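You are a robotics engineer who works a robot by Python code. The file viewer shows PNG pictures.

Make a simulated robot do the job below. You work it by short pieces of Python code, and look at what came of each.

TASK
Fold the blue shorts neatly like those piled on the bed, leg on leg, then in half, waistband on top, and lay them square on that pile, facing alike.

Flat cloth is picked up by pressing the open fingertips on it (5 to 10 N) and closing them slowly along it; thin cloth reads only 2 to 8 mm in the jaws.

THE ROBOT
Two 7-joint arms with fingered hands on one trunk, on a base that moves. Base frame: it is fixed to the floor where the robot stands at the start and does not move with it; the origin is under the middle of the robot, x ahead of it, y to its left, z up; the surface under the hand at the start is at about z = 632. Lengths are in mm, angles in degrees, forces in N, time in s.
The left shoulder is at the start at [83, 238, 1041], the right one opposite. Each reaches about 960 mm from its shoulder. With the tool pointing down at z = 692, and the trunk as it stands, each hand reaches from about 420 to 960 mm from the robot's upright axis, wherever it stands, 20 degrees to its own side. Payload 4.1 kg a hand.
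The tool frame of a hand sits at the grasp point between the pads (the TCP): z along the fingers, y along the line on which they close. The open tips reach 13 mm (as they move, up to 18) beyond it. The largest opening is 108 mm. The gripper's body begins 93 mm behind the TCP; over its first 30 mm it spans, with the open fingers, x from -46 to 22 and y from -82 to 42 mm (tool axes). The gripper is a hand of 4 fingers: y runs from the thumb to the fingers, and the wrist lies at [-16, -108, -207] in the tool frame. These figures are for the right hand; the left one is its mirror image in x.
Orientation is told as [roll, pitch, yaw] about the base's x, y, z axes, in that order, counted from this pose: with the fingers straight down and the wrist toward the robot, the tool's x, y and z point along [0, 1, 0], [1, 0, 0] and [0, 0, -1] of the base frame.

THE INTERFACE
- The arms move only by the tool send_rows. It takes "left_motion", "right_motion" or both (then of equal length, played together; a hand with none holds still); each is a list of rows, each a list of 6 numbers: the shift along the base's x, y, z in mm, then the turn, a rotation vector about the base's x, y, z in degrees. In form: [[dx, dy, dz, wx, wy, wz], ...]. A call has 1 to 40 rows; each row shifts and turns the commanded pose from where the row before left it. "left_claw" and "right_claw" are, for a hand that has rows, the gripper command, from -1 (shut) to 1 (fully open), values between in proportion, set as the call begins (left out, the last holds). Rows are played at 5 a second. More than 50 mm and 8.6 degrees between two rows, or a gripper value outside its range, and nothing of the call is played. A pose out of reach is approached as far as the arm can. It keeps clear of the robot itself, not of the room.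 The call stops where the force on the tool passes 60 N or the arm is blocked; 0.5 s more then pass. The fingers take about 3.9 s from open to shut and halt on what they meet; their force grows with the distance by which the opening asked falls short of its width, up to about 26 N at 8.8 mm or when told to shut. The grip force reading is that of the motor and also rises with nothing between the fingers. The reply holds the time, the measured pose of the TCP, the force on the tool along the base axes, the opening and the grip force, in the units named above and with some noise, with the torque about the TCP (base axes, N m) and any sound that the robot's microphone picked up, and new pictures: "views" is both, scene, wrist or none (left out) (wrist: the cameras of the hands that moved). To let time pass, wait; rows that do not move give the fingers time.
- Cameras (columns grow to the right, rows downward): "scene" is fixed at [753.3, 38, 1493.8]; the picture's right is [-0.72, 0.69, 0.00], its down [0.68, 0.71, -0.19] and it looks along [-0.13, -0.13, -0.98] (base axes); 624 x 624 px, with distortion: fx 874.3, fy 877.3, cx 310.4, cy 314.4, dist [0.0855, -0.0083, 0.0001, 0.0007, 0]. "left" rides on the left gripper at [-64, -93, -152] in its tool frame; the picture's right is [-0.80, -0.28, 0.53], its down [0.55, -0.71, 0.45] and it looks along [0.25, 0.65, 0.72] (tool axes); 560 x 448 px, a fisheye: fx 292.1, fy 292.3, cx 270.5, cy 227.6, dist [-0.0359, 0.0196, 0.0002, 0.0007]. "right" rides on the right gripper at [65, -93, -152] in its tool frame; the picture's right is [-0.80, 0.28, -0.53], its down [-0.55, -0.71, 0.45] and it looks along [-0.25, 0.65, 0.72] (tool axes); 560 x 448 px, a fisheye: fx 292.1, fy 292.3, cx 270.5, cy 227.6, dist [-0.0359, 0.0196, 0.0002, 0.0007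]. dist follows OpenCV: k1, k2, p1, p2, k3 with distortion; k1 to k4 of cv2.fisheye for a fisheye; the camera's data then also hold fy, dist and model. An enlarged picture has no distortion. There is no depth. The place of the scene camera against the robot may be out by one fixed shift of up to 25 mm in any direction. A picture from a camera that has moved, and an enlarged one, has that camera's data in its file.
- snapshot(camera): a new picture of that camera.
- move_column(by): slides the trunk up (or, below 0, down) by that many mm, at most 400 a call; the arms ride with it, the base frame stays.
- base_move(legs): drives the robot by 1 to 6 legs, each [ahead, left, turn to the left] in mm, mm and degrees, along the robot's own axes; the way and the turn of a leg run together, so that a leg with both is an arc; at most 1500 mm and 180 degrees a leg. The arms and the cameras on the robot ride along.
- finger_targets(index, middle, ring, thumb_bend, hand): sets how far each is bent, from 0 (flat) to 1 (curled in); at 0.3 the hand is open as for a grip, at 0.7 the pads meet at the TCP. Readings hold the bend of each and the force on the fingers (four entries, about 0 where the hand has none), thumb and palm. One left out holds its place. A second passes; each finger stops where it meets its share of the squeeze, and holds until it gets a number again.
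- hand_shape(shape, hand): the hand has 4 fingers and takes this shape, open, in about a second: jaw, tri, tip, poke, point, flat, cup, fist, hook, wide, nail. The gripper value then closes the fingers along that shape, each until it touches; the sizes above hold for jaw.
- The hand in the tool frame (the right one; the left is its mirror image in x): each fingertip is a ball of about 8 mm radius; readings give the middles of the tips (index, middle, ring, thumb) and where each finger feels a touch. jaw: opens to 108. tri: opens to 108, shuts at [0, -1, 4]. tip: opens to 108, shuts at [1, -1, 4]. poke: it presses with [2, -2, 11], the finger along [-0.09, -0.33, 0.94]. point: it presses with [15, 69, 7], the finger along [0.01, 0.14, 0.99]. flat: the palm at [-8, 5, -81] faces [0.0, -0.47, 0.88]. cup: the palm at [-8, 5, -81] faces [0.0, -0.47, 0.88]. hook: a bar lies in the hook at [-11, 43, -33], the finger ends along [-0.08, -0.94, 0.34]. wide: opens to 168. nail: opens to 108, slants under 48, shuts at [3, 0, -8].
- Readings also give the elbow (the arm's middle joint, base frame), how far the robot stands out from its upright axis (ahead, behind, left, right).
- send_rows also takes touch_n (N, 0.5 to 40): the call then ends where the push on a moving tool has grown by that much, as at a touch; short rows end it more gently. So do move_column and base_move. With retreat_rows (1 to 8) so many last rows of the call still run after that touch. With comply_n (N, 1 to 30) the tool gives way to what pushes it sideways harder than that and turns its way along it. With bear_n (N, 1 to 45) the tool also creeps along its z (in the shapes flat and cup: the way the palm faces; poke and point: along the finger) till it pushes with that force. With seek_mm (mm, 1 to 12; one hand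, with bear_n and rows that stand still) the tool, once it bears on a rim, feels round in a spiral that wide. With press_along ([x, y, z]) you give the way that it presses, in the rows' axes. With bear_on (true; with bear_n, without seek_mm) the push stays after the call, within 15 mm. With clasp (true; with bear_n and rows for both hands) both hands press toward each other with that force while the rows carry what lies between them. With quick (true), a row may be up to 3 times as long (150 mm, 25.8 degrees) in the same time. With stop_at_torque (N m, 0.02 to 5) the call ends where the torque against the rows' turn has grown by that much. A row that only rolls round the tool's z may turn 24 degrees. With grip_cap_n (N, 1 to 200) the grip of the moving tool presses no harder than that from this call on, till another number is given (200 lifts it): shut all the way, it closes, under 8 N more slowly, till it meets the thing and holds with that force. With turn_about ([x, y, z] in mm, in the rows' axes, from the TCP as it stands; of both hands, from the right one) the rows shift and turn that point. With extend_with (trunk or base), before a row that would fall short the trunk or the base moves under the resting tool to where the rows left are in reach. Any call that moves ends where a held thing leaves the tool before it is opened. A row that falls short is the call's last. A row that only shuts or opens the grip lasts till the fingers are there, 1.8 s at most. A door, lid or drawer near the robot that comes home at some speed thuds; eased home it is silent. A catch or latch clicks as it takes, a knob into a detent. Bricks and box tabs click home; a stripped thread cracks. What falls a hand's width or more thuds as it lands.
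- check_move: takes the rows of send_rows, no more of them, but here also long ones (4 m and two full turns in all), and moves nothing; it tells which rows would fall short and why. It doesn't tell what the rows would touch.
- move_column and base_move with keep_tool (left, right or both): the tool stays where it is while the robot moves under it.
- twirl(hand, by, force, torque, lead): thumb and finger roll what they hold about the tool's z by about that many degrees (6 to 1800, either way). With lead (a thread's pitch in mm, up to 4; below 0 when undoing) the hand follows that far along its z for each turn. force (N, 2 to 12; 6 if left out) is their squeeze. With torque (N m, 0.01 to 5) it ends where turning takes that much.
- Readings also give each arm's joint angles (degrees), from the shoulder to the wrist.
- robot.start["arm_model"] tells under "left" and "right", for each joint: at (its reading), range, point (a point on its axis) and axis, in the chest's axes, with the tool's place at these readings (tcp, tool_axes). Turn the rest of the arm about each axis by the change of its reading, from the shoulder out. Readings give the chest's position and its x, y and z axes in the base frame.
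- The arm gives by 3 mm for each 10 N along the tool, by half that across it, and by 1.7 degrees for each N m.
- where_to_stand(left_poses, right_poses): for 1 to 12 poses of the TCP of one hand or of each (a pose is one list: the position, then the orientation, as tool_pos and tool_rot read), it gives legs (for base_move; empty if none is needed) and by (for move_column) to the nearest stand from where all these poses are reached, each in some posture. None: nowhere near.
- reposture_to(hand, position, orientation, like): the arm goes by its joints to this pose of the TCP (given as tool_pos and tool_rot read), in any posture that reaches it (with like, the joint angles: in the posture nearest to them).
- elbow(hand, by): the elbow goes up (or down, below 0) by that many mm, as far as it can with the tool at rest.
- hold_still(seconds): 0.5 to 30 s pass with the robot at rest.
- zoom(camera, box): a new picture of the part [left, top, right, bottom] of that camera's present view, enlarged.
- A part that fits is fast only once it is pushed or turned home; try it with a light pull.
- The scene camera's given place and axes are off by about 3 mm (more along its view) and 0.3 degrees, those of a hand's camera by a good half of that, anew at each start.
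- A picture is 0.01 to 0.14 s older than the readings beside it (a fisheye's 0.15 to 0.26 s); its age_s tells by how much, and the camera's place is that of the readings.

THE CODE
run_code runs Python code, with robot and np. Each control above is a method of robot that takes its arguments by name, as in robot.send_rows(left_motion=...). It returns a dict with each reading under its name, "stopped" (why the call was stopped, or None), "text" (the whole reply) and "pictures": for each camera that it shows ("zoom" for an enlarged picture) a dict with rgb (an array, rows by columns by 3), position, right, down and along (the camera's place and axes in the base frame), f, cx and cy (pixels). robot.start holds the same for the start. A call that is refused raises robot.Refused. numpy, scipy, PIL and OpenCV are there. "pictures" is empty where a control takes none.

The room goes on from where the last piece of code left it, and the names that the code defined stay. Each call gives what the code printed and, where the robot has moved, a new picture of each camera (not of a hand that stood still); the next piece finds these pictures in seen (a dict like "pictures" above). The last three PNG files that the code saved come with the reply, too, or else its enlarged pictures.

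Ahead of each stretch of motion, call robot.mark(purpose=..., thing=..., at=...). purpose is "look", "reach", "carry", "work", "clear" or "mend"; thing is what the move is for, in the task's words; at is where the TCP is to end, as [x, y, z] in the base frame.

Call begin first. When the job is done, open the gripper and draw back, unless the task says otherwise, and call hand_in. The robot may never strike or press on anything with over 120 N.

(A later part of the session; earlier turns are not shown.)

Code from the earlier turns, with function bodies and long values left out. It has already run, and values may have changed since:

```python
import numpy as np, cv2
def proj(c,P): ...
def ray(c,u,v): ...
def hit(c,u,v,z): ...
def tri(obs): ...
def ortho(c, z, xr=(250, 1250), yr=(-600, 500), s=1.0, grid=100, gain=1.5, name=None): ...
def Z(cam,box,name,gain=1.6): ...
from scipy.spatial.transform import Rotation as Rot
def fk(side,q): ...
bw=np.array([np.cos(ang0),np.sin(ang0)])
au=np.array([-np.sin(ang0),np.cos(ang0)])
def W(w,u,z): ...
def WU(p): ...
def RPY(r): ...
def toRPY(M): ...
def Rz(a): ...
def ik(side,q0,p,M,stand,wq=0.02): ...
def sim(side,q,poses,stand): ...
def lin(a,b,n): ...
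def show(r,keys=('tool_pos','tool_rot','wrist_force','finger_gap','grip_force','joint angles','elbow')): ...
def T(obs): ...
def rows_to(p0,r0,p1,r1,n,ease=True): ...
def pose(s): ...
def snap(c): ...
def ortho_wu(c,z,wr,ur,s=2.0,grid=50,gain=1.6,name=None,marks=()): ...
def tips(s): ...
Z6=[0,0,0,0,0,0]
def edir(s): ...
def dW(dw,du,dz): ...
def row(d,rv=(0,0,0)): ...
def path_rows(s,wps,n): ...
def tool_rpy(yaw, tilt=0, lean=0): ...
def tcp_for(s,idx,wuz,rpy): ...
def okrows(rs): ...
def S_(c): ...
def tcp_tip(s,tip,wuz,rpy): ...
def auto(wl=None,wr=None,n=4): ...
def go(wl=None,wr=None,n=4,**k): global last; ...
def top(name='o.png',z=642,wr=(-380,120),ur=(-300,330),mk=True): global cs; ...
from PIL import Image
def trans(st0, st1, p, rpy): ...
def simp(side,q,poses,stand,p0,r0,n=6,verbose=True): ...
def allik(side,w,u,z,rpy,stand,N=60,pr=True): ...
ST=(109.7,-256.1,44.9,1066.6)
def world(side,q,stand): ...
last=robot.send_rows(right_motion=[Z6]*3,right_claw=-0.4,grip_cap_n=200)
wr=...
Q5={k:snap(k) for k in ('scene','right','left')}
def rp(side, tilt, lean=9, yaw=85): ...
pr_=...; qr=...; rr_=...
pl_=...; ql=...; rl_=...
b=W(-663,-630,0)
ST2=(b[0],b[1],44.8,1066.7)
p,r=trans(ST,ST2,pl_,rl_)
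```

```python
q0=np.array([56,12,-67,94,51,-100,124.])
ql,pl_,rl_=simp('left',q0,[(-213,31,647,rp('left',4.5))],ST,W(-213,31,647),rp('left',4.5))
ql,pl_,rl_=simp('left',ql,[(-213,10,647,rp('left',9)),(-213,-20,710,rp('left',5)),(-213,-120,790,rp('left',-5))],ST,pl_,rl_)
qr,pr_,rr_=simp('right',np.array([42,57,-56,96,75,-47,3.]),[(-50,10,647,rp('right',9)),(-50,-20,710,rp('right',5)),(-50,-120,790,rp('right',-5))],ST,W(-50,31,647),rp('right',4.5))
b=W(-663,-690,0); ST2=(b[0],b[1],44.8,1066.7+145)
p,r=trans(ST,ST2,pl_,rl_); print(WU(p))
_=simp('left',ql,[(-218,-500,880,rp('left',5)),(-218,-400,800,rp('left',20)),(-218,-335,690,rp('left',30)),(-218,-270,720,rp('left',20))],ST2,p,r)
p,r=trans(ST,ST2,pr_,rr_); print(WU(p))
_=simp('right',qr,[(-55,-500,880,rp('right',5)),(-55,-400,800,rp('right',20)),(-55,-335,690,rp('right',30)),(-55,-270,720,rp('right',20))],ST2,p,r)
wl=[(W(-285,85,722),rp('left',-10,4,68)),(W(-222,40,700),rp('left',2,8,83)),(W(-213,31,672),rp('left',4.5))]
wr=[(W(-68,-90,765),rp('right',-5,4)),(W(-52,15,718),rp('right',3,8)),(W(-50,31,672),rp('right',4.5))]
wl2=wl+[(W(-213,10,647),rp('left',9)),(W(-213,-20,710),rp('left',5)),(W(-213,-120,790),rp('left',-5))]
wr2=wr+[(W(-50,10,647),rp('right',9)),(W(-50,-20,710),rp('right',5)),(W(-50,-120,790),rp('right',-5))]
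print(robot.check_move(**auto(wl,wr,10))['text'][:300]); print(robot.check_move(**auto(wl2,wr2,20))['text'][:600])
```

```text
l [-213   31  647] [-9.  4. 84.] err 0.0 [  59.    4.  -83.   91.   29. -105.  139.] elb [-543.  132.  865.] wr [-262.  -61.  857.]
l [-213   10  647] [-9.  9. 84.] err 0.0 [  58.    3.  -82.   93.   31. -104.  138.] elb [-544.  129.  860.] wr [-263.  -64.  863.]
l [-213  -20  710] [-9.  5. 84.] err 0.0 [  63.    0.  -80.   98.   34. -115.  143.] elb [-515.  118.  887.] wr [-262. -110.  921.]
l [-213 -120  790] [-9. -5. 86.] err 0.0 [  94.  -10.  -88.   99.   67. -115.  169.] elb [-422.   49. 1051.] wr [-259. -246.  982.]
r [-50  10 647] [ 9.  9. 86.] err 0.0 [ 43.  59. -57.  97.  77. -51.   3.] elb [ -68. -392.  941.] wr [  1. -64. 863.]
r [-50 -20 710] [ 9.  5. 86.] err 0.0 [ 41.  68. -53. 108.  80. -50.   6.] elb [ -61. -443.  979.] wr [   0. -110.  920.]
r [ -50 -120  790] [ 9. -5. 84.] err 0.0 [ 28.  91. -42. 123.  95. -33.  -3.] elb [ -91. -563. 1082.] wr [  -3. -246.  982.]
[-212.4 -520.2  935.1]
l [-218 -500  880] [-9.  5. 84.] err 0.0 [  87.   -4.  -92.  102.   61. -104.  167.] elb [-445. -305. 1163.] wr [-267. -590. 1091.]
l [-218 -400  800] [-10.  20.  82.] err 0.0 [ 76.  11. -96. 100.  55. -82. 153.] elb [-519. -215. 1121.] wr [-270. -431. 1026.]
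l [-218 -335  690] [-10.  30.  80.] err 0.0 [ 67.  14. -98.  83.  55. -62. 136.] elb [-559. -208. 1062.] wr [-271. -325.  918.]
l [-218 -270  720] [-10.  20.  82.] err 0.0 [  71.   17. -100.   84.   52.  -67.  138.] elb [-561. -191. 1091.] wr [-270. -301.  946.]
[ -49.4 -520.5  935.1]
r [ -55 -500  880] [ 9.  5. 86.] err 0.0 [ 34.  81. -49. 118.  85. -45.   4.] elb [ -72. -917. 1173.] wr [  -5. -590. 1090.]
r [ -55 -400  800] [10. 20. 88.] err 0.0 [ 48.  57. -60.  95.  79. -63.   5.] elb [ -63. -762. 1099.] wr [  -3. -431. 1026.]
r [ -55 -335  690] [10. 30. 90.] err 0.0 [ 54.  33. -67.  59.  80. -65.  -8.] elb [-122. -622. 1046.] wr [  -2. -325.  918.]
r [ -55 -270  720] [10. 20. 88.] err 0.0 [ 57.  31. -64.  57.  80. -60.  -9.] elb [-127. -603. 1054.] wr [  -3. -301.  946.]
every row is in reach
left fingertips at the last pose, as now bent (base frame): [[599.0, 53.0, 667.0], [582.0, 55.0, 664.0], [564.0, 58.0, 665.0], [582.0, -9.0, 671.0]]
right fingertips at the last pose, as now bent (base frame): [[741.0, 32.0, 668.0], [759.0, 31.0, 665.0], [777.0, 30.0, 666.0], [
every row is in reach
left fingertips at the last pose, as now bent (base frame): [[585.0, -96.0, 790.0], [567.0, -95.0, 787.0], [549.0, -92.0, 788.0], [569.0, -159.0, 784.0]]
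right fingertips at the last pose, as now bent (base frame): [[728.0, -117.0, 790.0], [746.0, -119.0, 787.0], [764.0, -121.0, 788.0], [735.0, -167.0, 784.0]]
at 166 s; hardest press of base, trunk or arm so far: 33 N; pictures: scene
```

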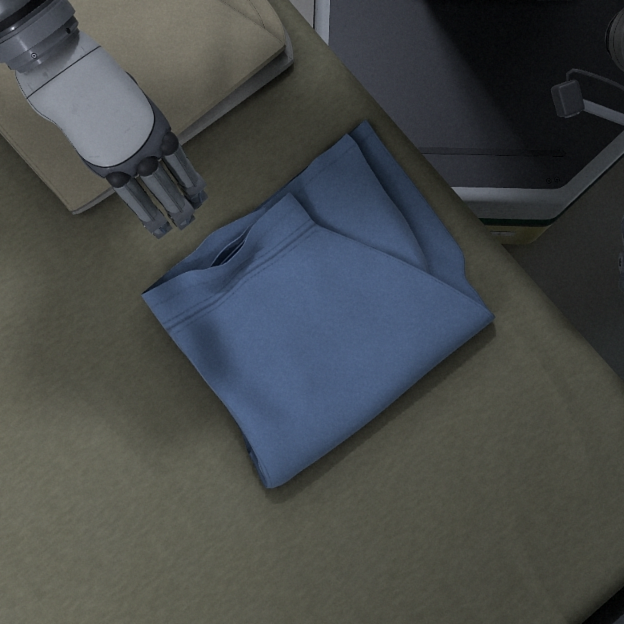

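```python
robot.mark(purpose='reach',thing='folded blue shorts',at=[float(x) for x in W(-50,31,647)])
print(go(wl,wr,n=10,left_claw=0.0,right_claw=0.0)); show(last); print(tips('left'),tips('right'))
top()
```

```text
True
t 168.4 stopped None base [109.7, -255.9, 44.8] chest [109.6, -255.0, 1067.0]
  left {'tool_pos': [587.8, 22.2, 671.4], 'tool_rot': [-9.0, 4.5, 84.2], 'wrist_force': [2.4, 1.3, 1.0], 'finger_gap': 53.7, 'grip_force': 0.0, 'joint angles': [39.5, -7.2, -61.1, 87.3, -2.8, -112.8, 110.7], 'elbow': [231.0, 58.0, 778.0]} | wu [-212.9   30.7  671.4] elb wu [-571.5   33.4  778. ]
  right {'tool_pos': [749.4, 7.9, 671.6], 'tool_rot': [9.2, 4.1, 86.0], 'wrist_force': [0.3, -0.5, 0.3], 'finger_gap': 53.5, 'grip_force': 0.0, 'joint angles': [46.7, 60.4, -60.1, 99.1, 78.1, -45.9, 4.9], 'elbow': [697.0, -412.0, 961.0]} | wu [-50.7  31.3 671.6] elb wu [ -64.1 -391.6  961. ]
[array([-203.1,   63.7,  665.9]), array([-221.6,   65.7,  662.9]), array([-240.6,   65.8,  664.7]), array([-215.8,   -4.4,  670.9])] [array([-61.1,  64.9, 666.9]), array([-43.3,  66. , 664. ]), array([-24. ,  66.3, 664.9]), array([-47.3,  -3.6, 669.4])]
at 168 s; hardest press of base, trunk or arm so far: 33 N; pictures: scene, right, left, o.png
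```

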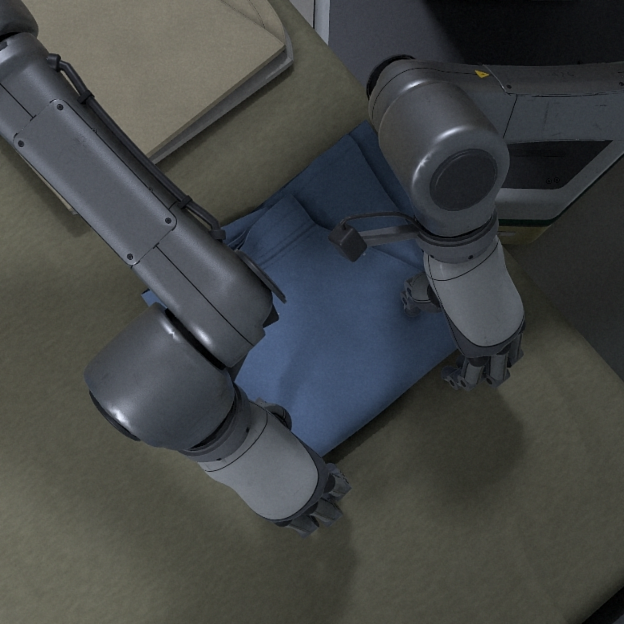

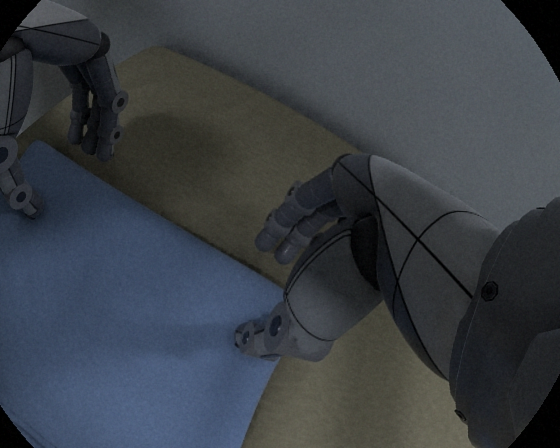

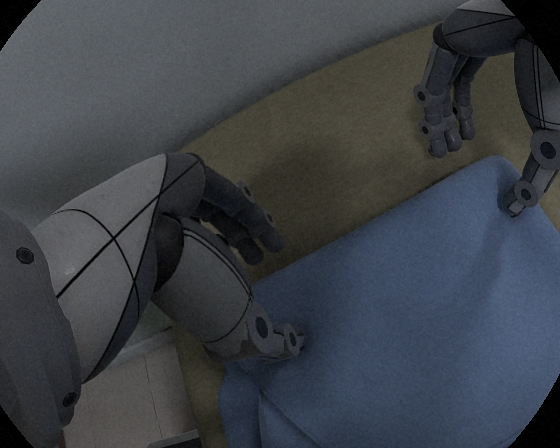

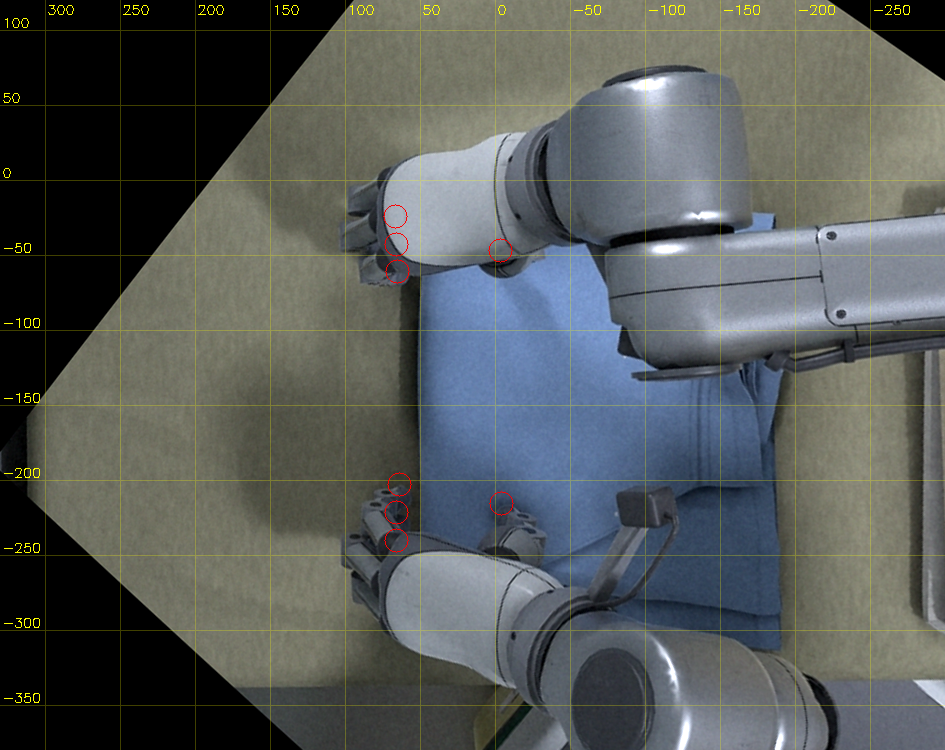

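```python
d=[row(dW(0,0,z),[0,0,0]) for z in (-7,-7,-5)]+[Z6]*5
last=robot.send_rows(left_motion=d,right_motion=d,bear_n=8,press_along=[0,0,-1])
show(last); print(tips('left'),tips('right')); print(last['left_finger forces'],last['right_finger forces'])
a=Z('left',[400,60,560,260],'a.png',2.3); b=Z('right',[0,60,160,260],'b.png',2.3)
```

```text
t 170.5 stopped None base [109.6, -255.9, 44.8] chest [107.7, -255.6, 1067.1]
  left {'tool_pos': [587.9, 22.4, 649.3], 'tool_rot': [-9.0, 4.5, 84.3], 'wrist_force': [0.5, 2.6, 7.9], 'finger_gap': 53.9, 'grip_force': 0.0, 'joint angles': [38.2, -7.2, -62.0, 84.6, -3.4, -109.6, 111.4], 'elbow': [225.0, 55.0, 773.0]} | wu [-212.9   30.9  649.3] elb wu [-577.2   29.8  773. ]
  right {'tool_pos': [749.2, 8.3, 648.9], 'tool_rot': [9.1, 4.1, 86.0], 'wrist_force': [-1.2, -1.9, 8.5], 'finger_gap': 54.3, 'grip_force': 0.1, 'joint angles': [45.5, 58.5, -60.7, 96.5, 77.3, -44.5, 3.2], 'elbow': [693.0, -407.0, 948.0]} | wu [-50.9  31.7 648.9] elb wu [ -68.5 -387.   948. ]
[array([-203.1,   63.9,  643.8]), array([-220.9,   65.4,  640.4]), array([-240.5,   65.9,  642.6]), array([-215.6,   -4.2,  648.8])] [array([-61.3,  65.3, 644.2]), array([-42.9,  65.4, 641.6]), array([-24.3,  66.7, 642.2]), array([-47.6,  -3.2, 646.7])]
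[0.1, 2.5, 0.0, 0.1, 0.0, 0.0] [0.1, 4.3, 0.0, 0.0, 0.0, 0.0]
at 171 s; hardest press of base, trunk or arm so far: 33 N; pictures: scene, right, left, a.png, b.png
```

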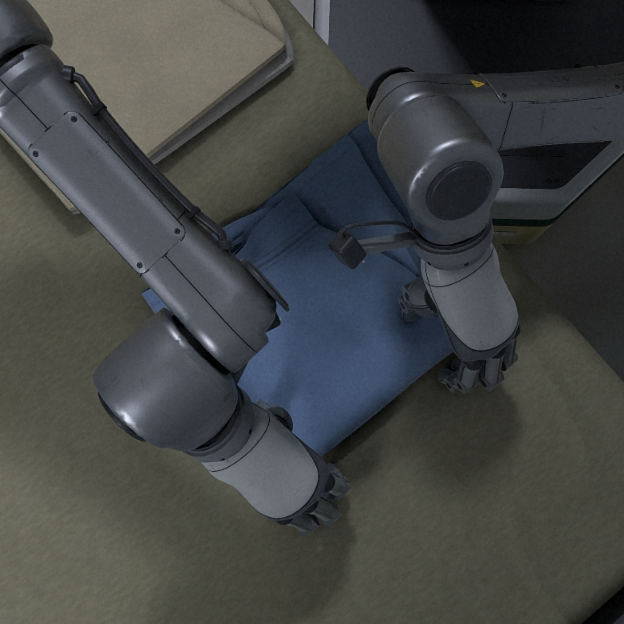

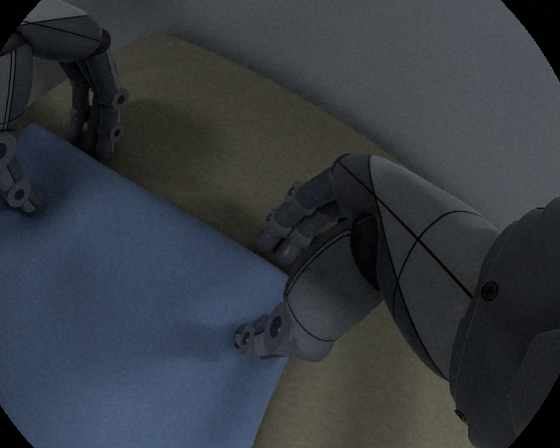

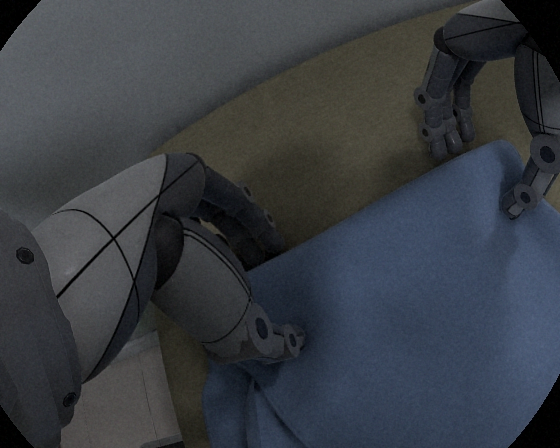

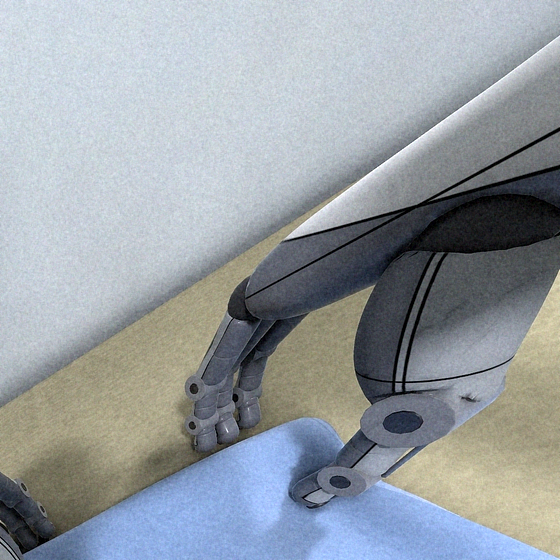

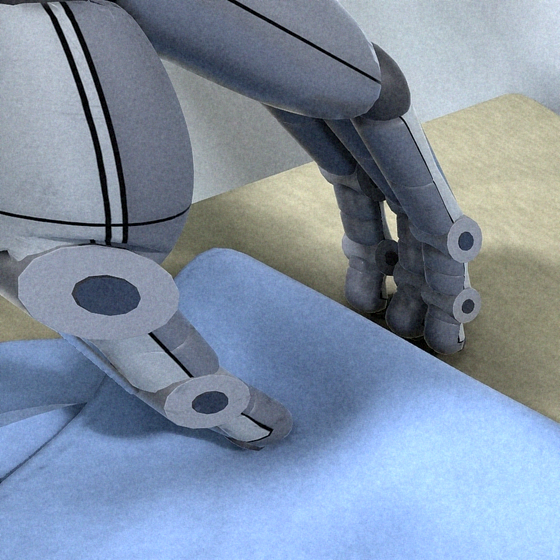

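```python
axw=-np.array([bw[0],bw[1],0.])
d=[row(dW(0,-2.6,0),0.6*axw)]*8+[Z6]*2
last=robot.send_rows(left_motion=d,right_motion=d,left_claw=-1,right_claw=-1,bear_n=7,press_along=[0,0,-1])
show(last); print(tips('left'),tips('right'))
a=Z('left',[400,90,560,250],'a.png',2.3); b=Z('right',[0,90,160,250],'b.png',2.3)
```

```text
t 173.0 stopped None base [109.7, -255.9, 44.8] chest [108.2, -254.9, 1067.1]
  left {'tool_pos': [586.2, 3.2, 648.7], 'tool_rot': [-9.1, 9.2, 84.1], 'wrist_force': [3.4, 3.2, 4.9], 'finger_gap': 16.5, 'grip_force': 22.8, 'joint angles': [36.7, -8.6, -60.2, 85.7, -1.7, -109.8, 111.0], 'elbow': [224.0, 44.0, 769.0]} | wu [-212.8   11.6  648.7] elb wu [-577.2   18.8  769. ]
  right {'tool_pos': [747.8, -11.2, 648.9], 'tool_rot': [9.4, 8.7, 86.1], 'wrist_force': [-0.2, 4.0, 7.5], 'finger_gap': 14.1, 'grip_force': 23.0, 'joint angles': [46.4, 59.7, -61.6, 97.5, 78.3, -48.7, 4.3], 'elbow': [695.0, -410.0, 956.0]} | wu [-50.5  12.2 648.9] elb wu [ -66.3 -389.8  956. ]
[array([-203.7,   27.3,  644.2]), array([-220.7,   19.7,  640.9]), array([-239.7,   13.6,  643.7]), array([-214.3,  -12.2,  649.1])] [array([-60.3,  23.5, 643.4]), array([-42.2,  20.9, 640.7]), array([-23.5,  18.7, 642.5]), array([-48.5, -12.5, 649. ])]
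at 173 s; hardest press of base, trunk or arm so far: 33 N; pictures: scene, right, left, a.png, b.png
```

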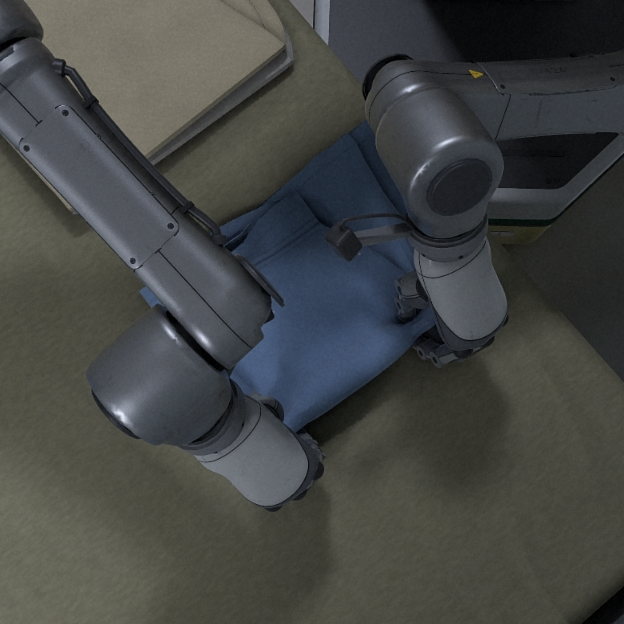

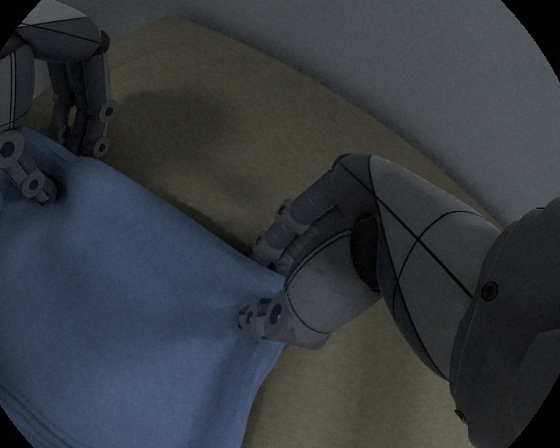

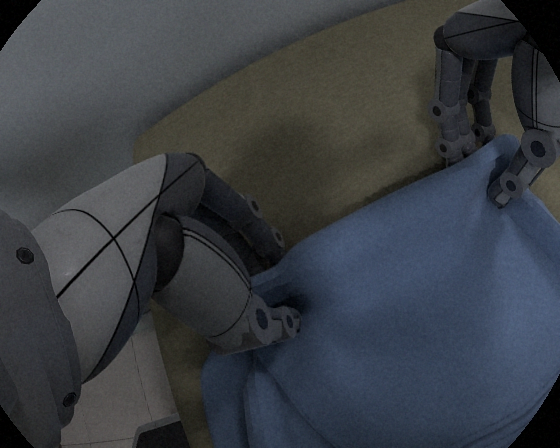

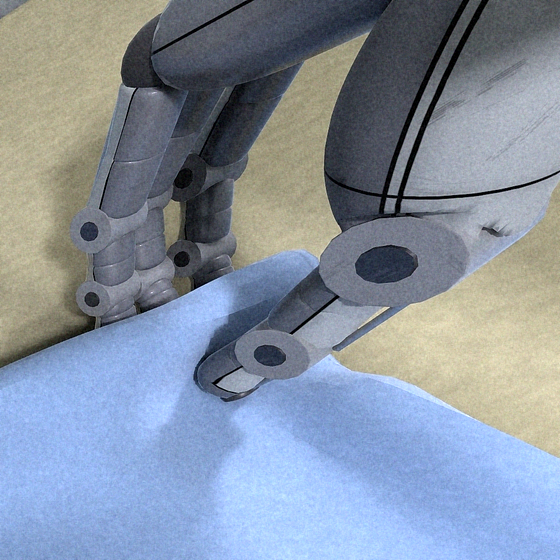

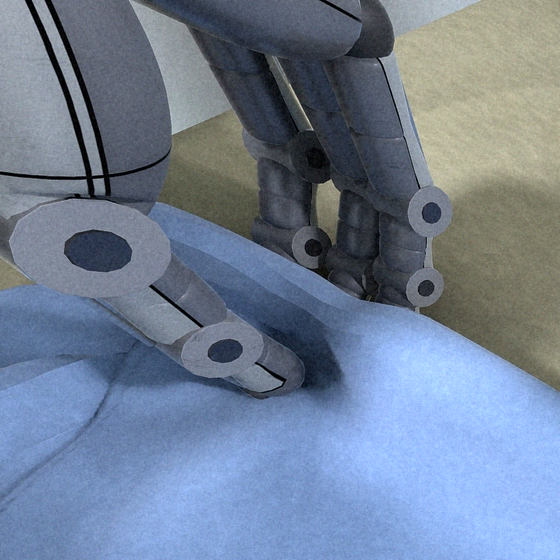

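```python
robot.mark(purpose='carry',thing='folded blue shorts',at=[float(x) for x in W(-50,-330,690)])
wl=[(W(-213,8,678),rp('left',9)),(W(-213,-12,718),rp('left',6))]
wr=[(W(-50,8,678),rp('right',9)),(W(-50,-12,718),rp('right',6))]
print(go(wl,wr,n=6)); show(last); print(tips('left'),tips('right'))
a=Z('left',[400,90,560,300],'a.png',2.3); b=Z('right',[0,90,160,300],'b.png',2.3); c=Z('scene',[130,110,510,500],'c.png',2.0)
```

```text
True
t 175.0 stopped None base [109.6, -255.9, 44.8] chest [109.7, -254.8, 1067.8]
  left {'tool_pos': [583.6, -21.6, 714.3], 'tool_rot': [-9.1, 5.9, 84.4], 'wrist_force': [2.1, -1.2, -0.8], 'finger_gap': 0.7, 'grip_force': 26.1, 'joint angles': [62.3, 1.3, -78.2, 98.7, 33.5, -115.5, 142.0], 'elbow': [289.9, 142.0, 885.0]} | wu [-213.1  -13.3  714.3] elb wu [-520.6  122.4  885. ]
  right {'tool_pos': [746.1, -37.5, 714.2], 'tool_rot': [9.1, 6.0, 85.9], 'wrist_force': [-1.7, 0.9, -0.4], 'finger_gap': 0.0, 'grip_force': 26.0, 'joint angles': [46.1, 68.5, -57.9, 107.5, 81.1, -48.8, 6.7], 'elbow': [698.0, -455.0, 997.0]} | wu [-49.8 -14.2 714.2] elb wu [ -59.1 -434.3  997. ]
[array([-200.5,   -7.8,  711.3]), array([-225. ,   -7.5,  705.1]), array([-240.6,  -11.3,  708.1]), array([-213.1,  -26.7,  714.4])] [array([-59.5,  -9.9, 710.6]), array([-38.4, -10.5, 706.6]), array([-22.5, -11.9, 708.4]), array([-50.6, -30.9, 711.6])]
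at 175 s; hardest press of base, trunk or arm so far: 33 N; pictures: scene, right, left, a.png, b.png, c.png
```

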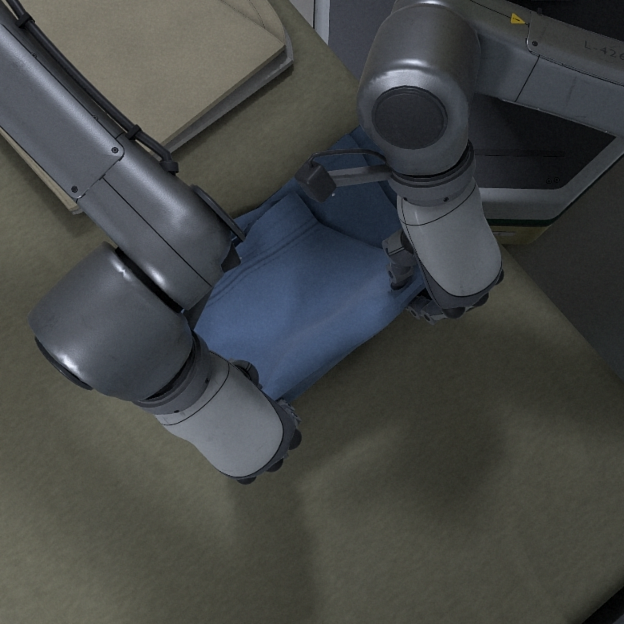

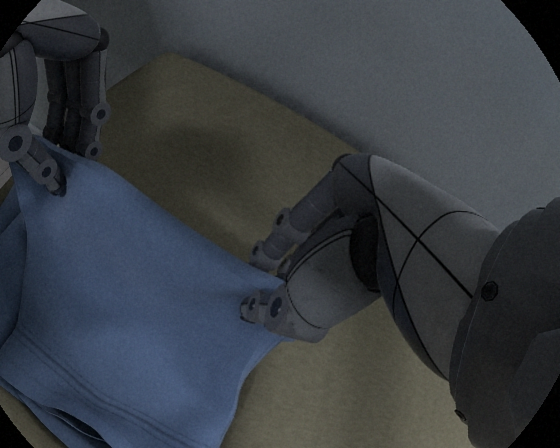

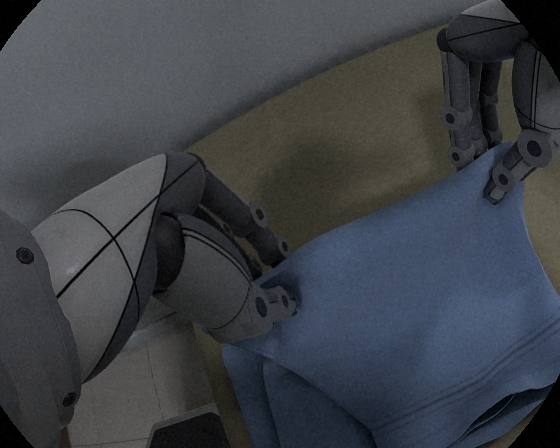

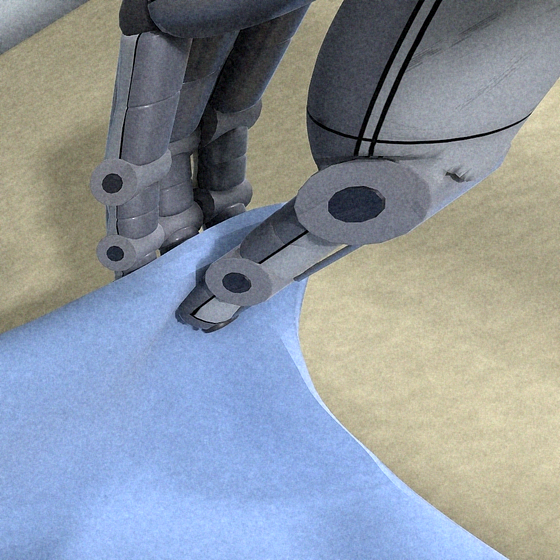

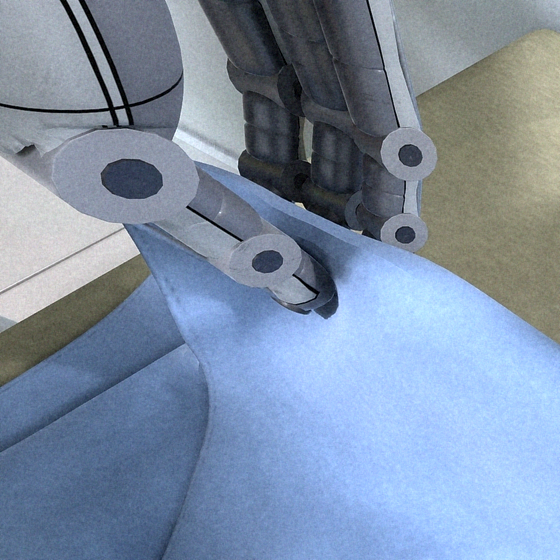

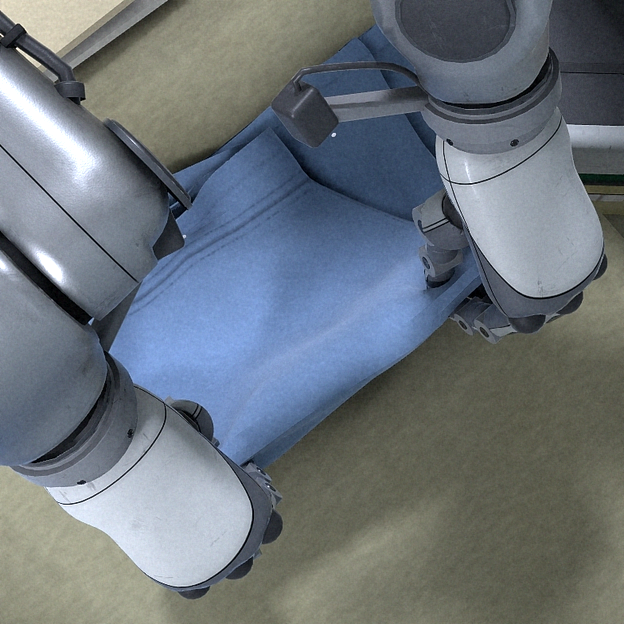

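```python
cams=[]
for k,v in list(globals().items()):
    if isinstance(v,dict) and 'right' in v and isinstance(v.get('right'),dict) and 'rgb' in v['right']:
        for s in ('left','right'):
            if s in v: cams.append((k+s[0],v[s]))
    elif isinstance(v,dict) and 'rgb' in v and v['rgb'].shape[:2]==(448,560): cams.append((k,v))
sc=[]
for nm,c in cams:
    pts=np.array([W(w,u,0) for w in (-900,-700,-500) for u in (-650,-800,-950)])
    d=pts-c['position']; ang=np.degrees(np.arccos(d@c['along']/np.linalg.norm(d,axis=1))); uv=proj(c,pts)
    ok=(ang<62)&(uv[:,0]>0)&(uv[:,0]<560)&(uv[:,1]>0)&(uv[:,1]<448); sc.append((ok.sum(),nm))
sc.sort(reverse=True); print(sc[:10])
dd=dict(cams); Image.fromarray(np.hstack([ortho_wu(dd[n],0,(-1100,100),(-1400,-300),s=0.4,grid=200,gain=1.8) for _,n in sc[:3]])).save('a.png')
ortho_wu(S_(snap('scene')),0,(-1100,100),(-1400,0),s=0.5,grid=200,gain=1.8,name='b.png')
```

```text
[(np.int64(1), 'vl'), (np.int64(1), 'cl'), (np.int64(1), 'P14l'), (np.int64(1), 'P13l'), (np.int64(1), 'P11r'), (np.int64(0), 'vr'), (np.int64(0), 'seenr'), (np.int64(0), 'seenl'), (np.int64(0), 'cr'), (np.int64(0), 'R')]
at 175 s; hardest press of base, trunk or arm so far: 33 N; pictures: a.png, b.png
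```

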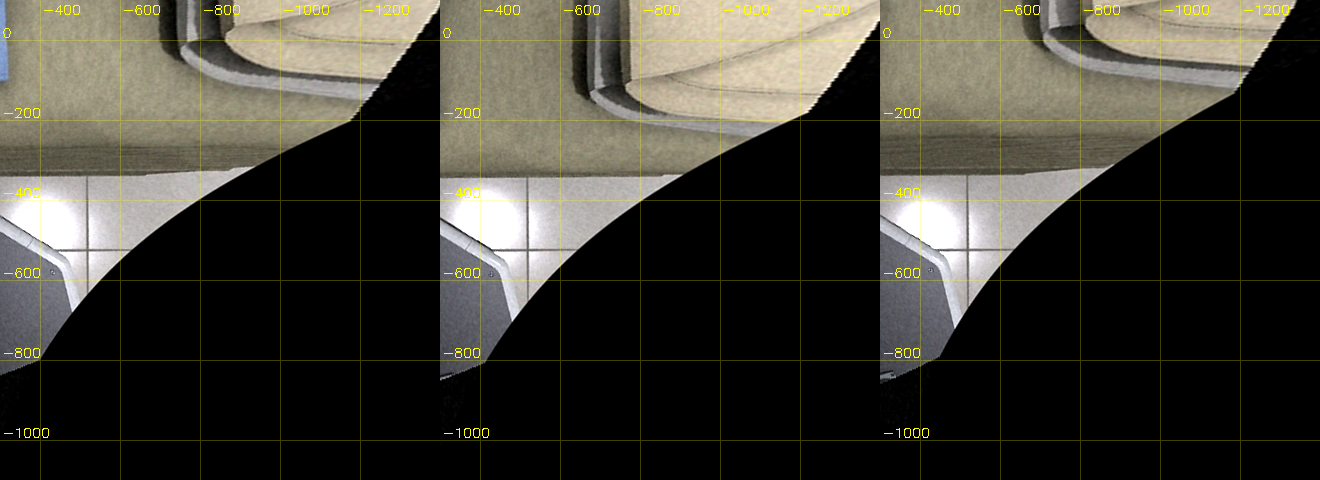

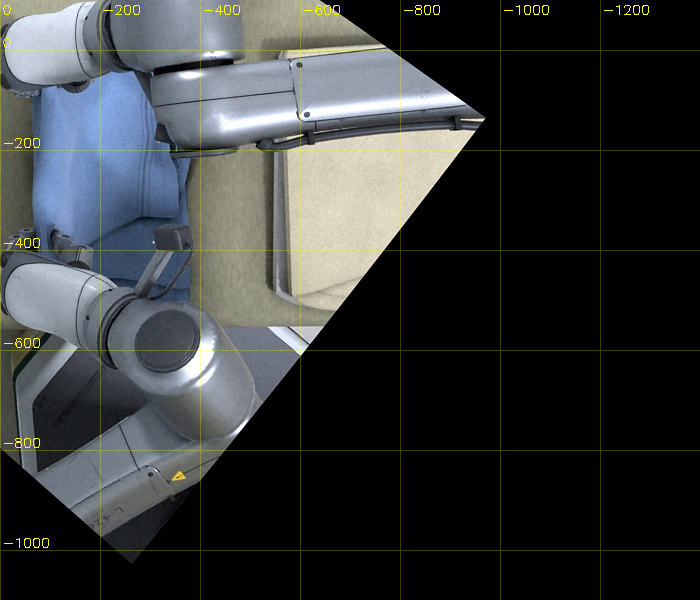

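```python
last=robot.move_column(by=185); show(last)
Q6={k:snap(k) for k in ('scene','right','left')}
Image.fromarray(np.hstack([ortho_wu(Q6[n],0,(-1100,100),(-1400,0),s=0.4,grid=200,gain=1.8) for n in ('left','right')])).save('a.png')
```

```text
t 178.1 stopped None base [109.7, -255.9, 44.8] chest [111.1, -254.5, 1251.6]
  left {'tool_pos': [584.7, -21.8, 898.9], 'tool_rot': [-8.9, 6.0, 84.3], 'wrist_force': [0.1, -0.5, -2.3], 'finger_gap': 0.0, 'grip_force': 27.1, 'joint angles': [62.4, 1.2, -78.0, 98.8, 33.8, -115.7, 141.9], 'elbow': [291.0, 142.0, 1070.0]} | wu [-212.   -13.4  898.9] elb wu [-519.5  122.5 1070. ]
  right {'tool_pos': [746.7, -37.2, 898.4], 'tool_rot': [9.2, 5.9, 85.9], 'wrist_force': [-1.6, 0.3, -1.5], 'finger_gap': 0.0, 'grip_force': 26.3, 'joint angles': [46.1, 68.6, -57.9, 107.6, 81.2, -48.8, 6.7], 'elbow': [698.0, -455.0, 1181.0]} | wu [-49.2 -13.8 898.4] elb wu [ -59.1 -434.3 1181. ]
at 178 s; hardest press of base, trunk or arm so far: 33 N; pictures: scene, right, left, a.png
```

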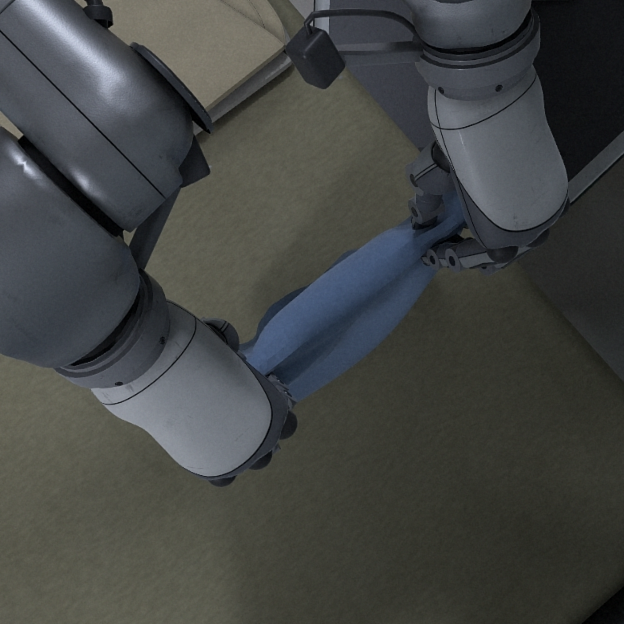

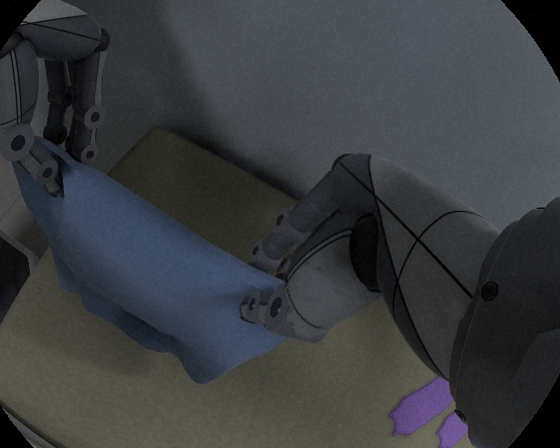

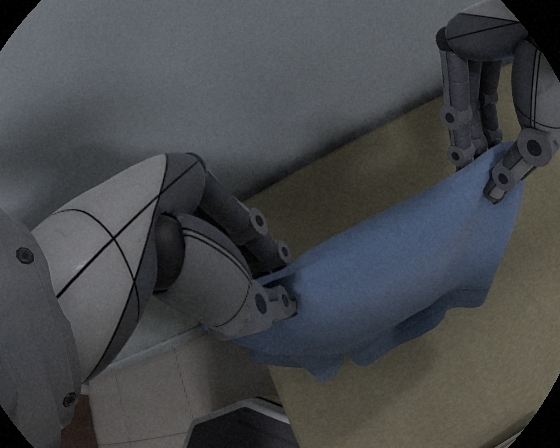

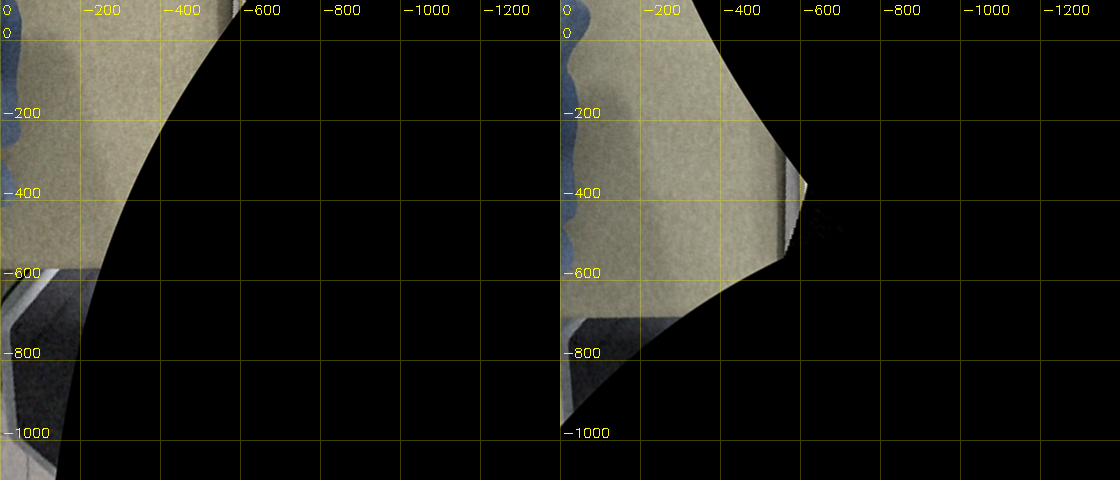

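```python
a=Z('left',[230,200,530,420],'a.png',2.4); b=Z('right',[10,170,310,400],'b.png',2.4)
print(T([(Q6['right'],200,382),(Q6['left'],484,305)]))
```

```text
(array([-39.2, -86.2, 735.2]), array([3.3, 3.3]))
at 180 s; hardest press of base, trunk or arm so far: 33 N; pictures: a.png, b.png
```

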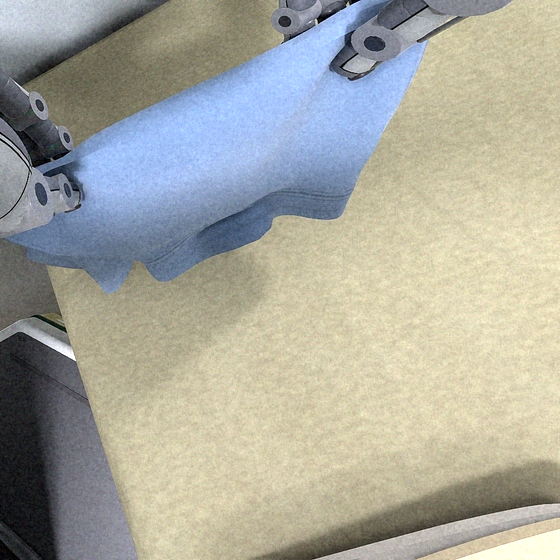

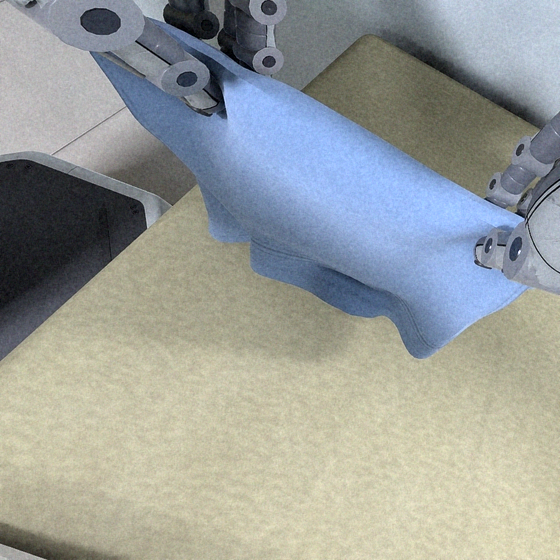

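```python
for nm,p,q in (('waist far',(340,217),(428,356)),('waist near',(160,280),(254,272)),('hem near',(110,292),(218,241)),('waist notch',(275,216),(385,317))):
    print(nm,T([(a,*p),(b,*q)]))
ST1=(109.7,-255.9,44.8,1251.6)
ql=np.array(last['left_joint angles']); qr=np.array(last['right_joint angles'])
pl,rl=pose('left'); pr,rr=pose('right')
ql,pl,rl=simp('left',ql,[(-215,-110,895,rp('left',2))],ST1,pl,rl); qr,pr,rr=simp('right',qr,[(-52,-110,895,rp('right',2))],ST1,pr,rr)
b_=W(-663,-690,0); ST2=(b_[0],b_[1],44.8,1251.6)
p,r=trans(ST1,ST2,pl,rl); print(WU(p))
_=simp('left',ql,[(-218,-470,840,rp('left',8)),(-218,-400,780,rp('left',18)),(-218,-335,690,rp('left',28)),(-218,-285,700,rp('left',22))],ST2,p,r)
p,r=trans(ST1,ST2,pr,rr); print(WU(p))
_=simp('right',qr,[(-55,-470,840,rp('right',8)),(-55,-400,780,rp('right',18)),(-55,-335,690,rp('right',28)),(-55,-285,700,rp('right',22))],ST2,p,r)
```

```text
waist far (array([-26. , -85. , 700.1]), array([3.8, 3.8]))
waist near (array([-197.8,  -78. ,  715.6]), array([0.9, 0.9]))
hem near (array([-257.7,  -66.6,  669.7]), array([0.1, 0.1]))
waist notch (array([-80.4, -69.1, 733.3]), array([0.1, 0.1]))
l [-215 -110  895] [-9.  2. 85.] err 0.0 [  73.   -9.  -89.   96.   47. -115.  160.] elb [-460.   69. 1120.] wr [-263. -211. 1101.]
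r [ -52 -110  895] [ 9.  2. 85.] err 0.0 [ 34.  83. -55. 118.  85. -36.   1.] elb [ -75. -525. 1221.] wr [  -2. -211. 1100.]
[-214.7 -509.6  895. ]
l [-218 -470  840] [-9.  8. 84.] err 0.0 [  69.   -2.  -92.   96.   44. -104.  156.] elb [-491. -292. 1098.] wr [-268. -548. 1055.]
l [-218 -400  780] [-9. 18. 82.] err 0.0 [ 64.   7. -92.  92.  43. -86. 146.] elb [-540. -242. 1080.] wr [-270. -439. 1005.]
l [-218 -335  690] [-10.  28.  80.] err 0.0 [ 58.  10. -93.  75.  47. -65. 131.] elb [-572. -237. 1049.] wr [-271. -333.  918.]
l [-218 -285  700] [-10.  22.  81.] err 0.0 [ 60.  12. -94.  75.  45. -67. 131.] elb [-574. -224. 1061.] wr [-270. -308.  927.]
[ -51.7 -509.6  895. ]
r [ -55 -470  840] [ 9.  8. 86.] err 0.0 [ 38.  71. -60. 109.  78. -43.   4.] elb [ -65. -867. 1169.] wr [  -4. -548. 1055.]
r [ -55 -400  780] [ 9. 18. 88.] err 0.0 [ 47.  54. -66.  90.  78. -54.   2.] elb [ -70. -756. 1121.] wr [  -3. -439. 1005.]
r [ -55 -335  690] [10. 28. 90.] err 0.0 [ 54.  30. -71.  52.  83. -59. -13.] elb [-135. -610. 1073.] wr [  -2. -333.  918.]
r [ -55 -285  700] [10. 22. 89.] err 0.0 [ 56.  25. -68.  44.  85. -56. -18.] elb [-153. -579. 1076.] wr [  -2. -308.  927.]
at 180 s; hardest press of base, trunk or arm so far: 33 N; pictures: none, as the robot has not moved
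```

```python
a=Z('left',[240,320,400,400],'a.png',2.8); b=Z('right',[30,220,150,340],'b.png',2.8); c=Z('right',[150,300,250,400],'c.png',2.8)
```

```text
at 180 s; hardest press of base, trunk or arm so far: 33 N; pictures: a.png, b.png, c.png
```

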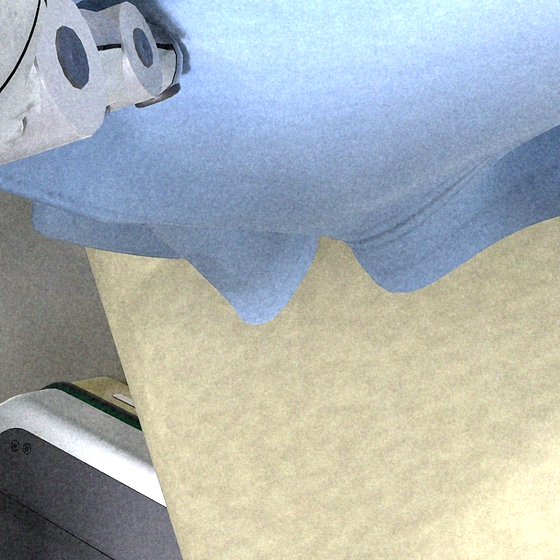

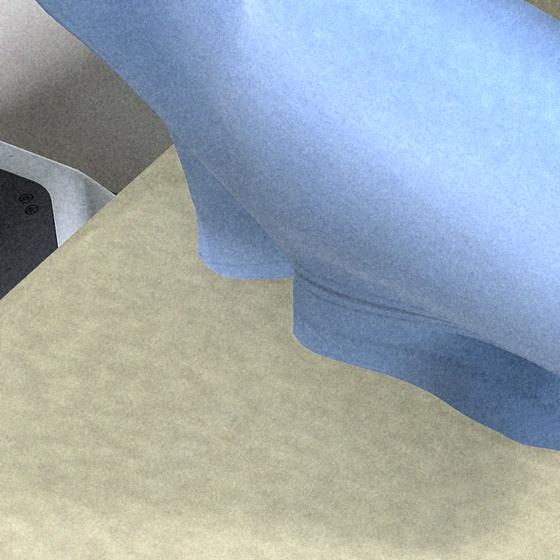

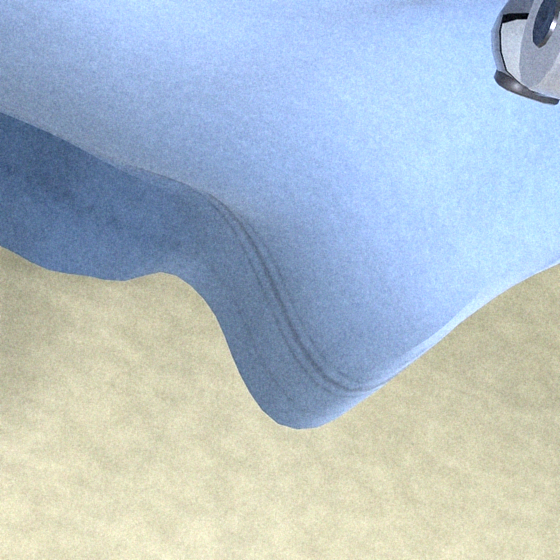

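```python
last=robot.move_column(by=35)
wl=[(W(-216,-108,933),rp('left',2))]; wr=[(W(-53,-105,933),rp('right',2))]
print(go(wl,wr,n=7)); show(last)
Q7={k:snap(k) for k in ('scene','right','left')}
a=Z('scene',[150,80,450,380],'a.png',2.0)
```

```text
True
t 184.3 stopped None base [109.7, -255.9, 44.8] chest [110.9, -255.6, 1287.1]
  left {'tool_pos': [570.1, -115.6, 934.0], 'tool_rot': [-9.2, 2.2, 84.6], 'wrist_force': [2.9, 0.6, -1.6], 'finger_gap': 0.0, 'grip_force': 25.8, 'joint angles': [78.3, -7.2, -90.8, 98.7, 52.4, -112.2, 164.3], 'elbow': [352.0, 91.9, 1183.0]} | wu [-217.8 -108.2  934. ] elb wu [-454.2   78.3 1183. ]
  right {'tool_pos': [733.7, -127.7, 933.8], 'tool_rot': [8.8, 2.3, 85.2], 'wrist_force': [-2.3, 0.0, -1.3], 'finger_gap': 0.0, 'grip_force': 25.5, 'joint angles': [35.1, 82.1, -55.0, 118.4, 82.7, -37.7, 3.5], 'elbow': [671.0, -543.0, 1255.0]} | wu [ -53.8 -105.1  933.8] elb wu [ -77.9 -524.4 1255. ]
at 184 s; hardest press of base, trunk or arm so far: 33 N; pictures: scene, right, left, a.png
```

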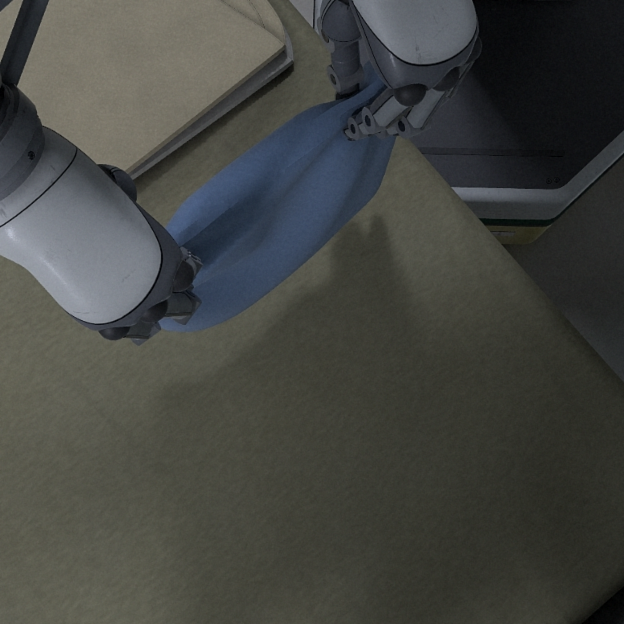

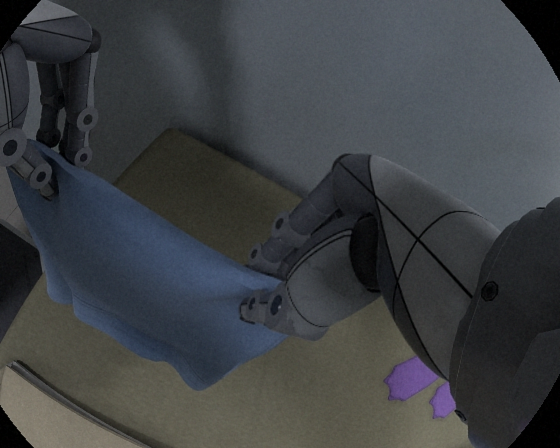

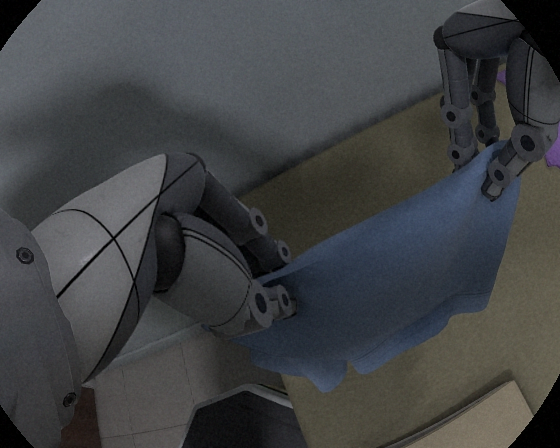

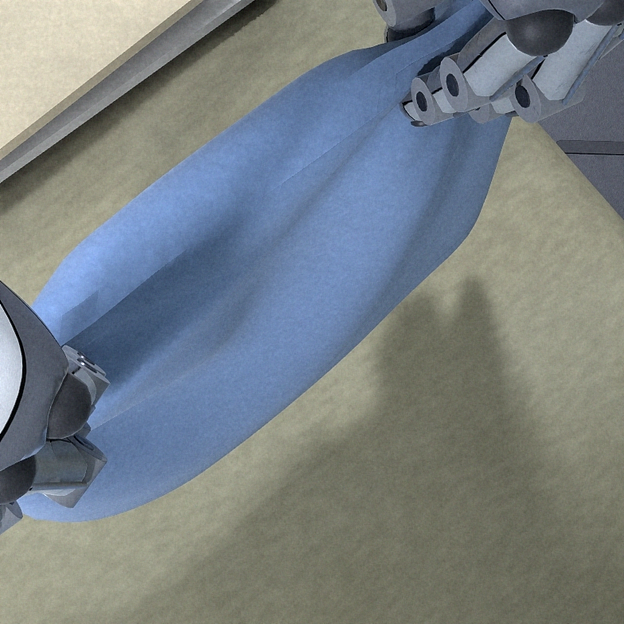

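```python
a=Z('left',[230,310,390,420],'a.png',2.8); b=Z('right',[10,230,130,350],'b.png',2.8)
```

```text
at 187 s; hardest press of base, trunk or arm so far: 33 N; pictures: a.png, b.png
```

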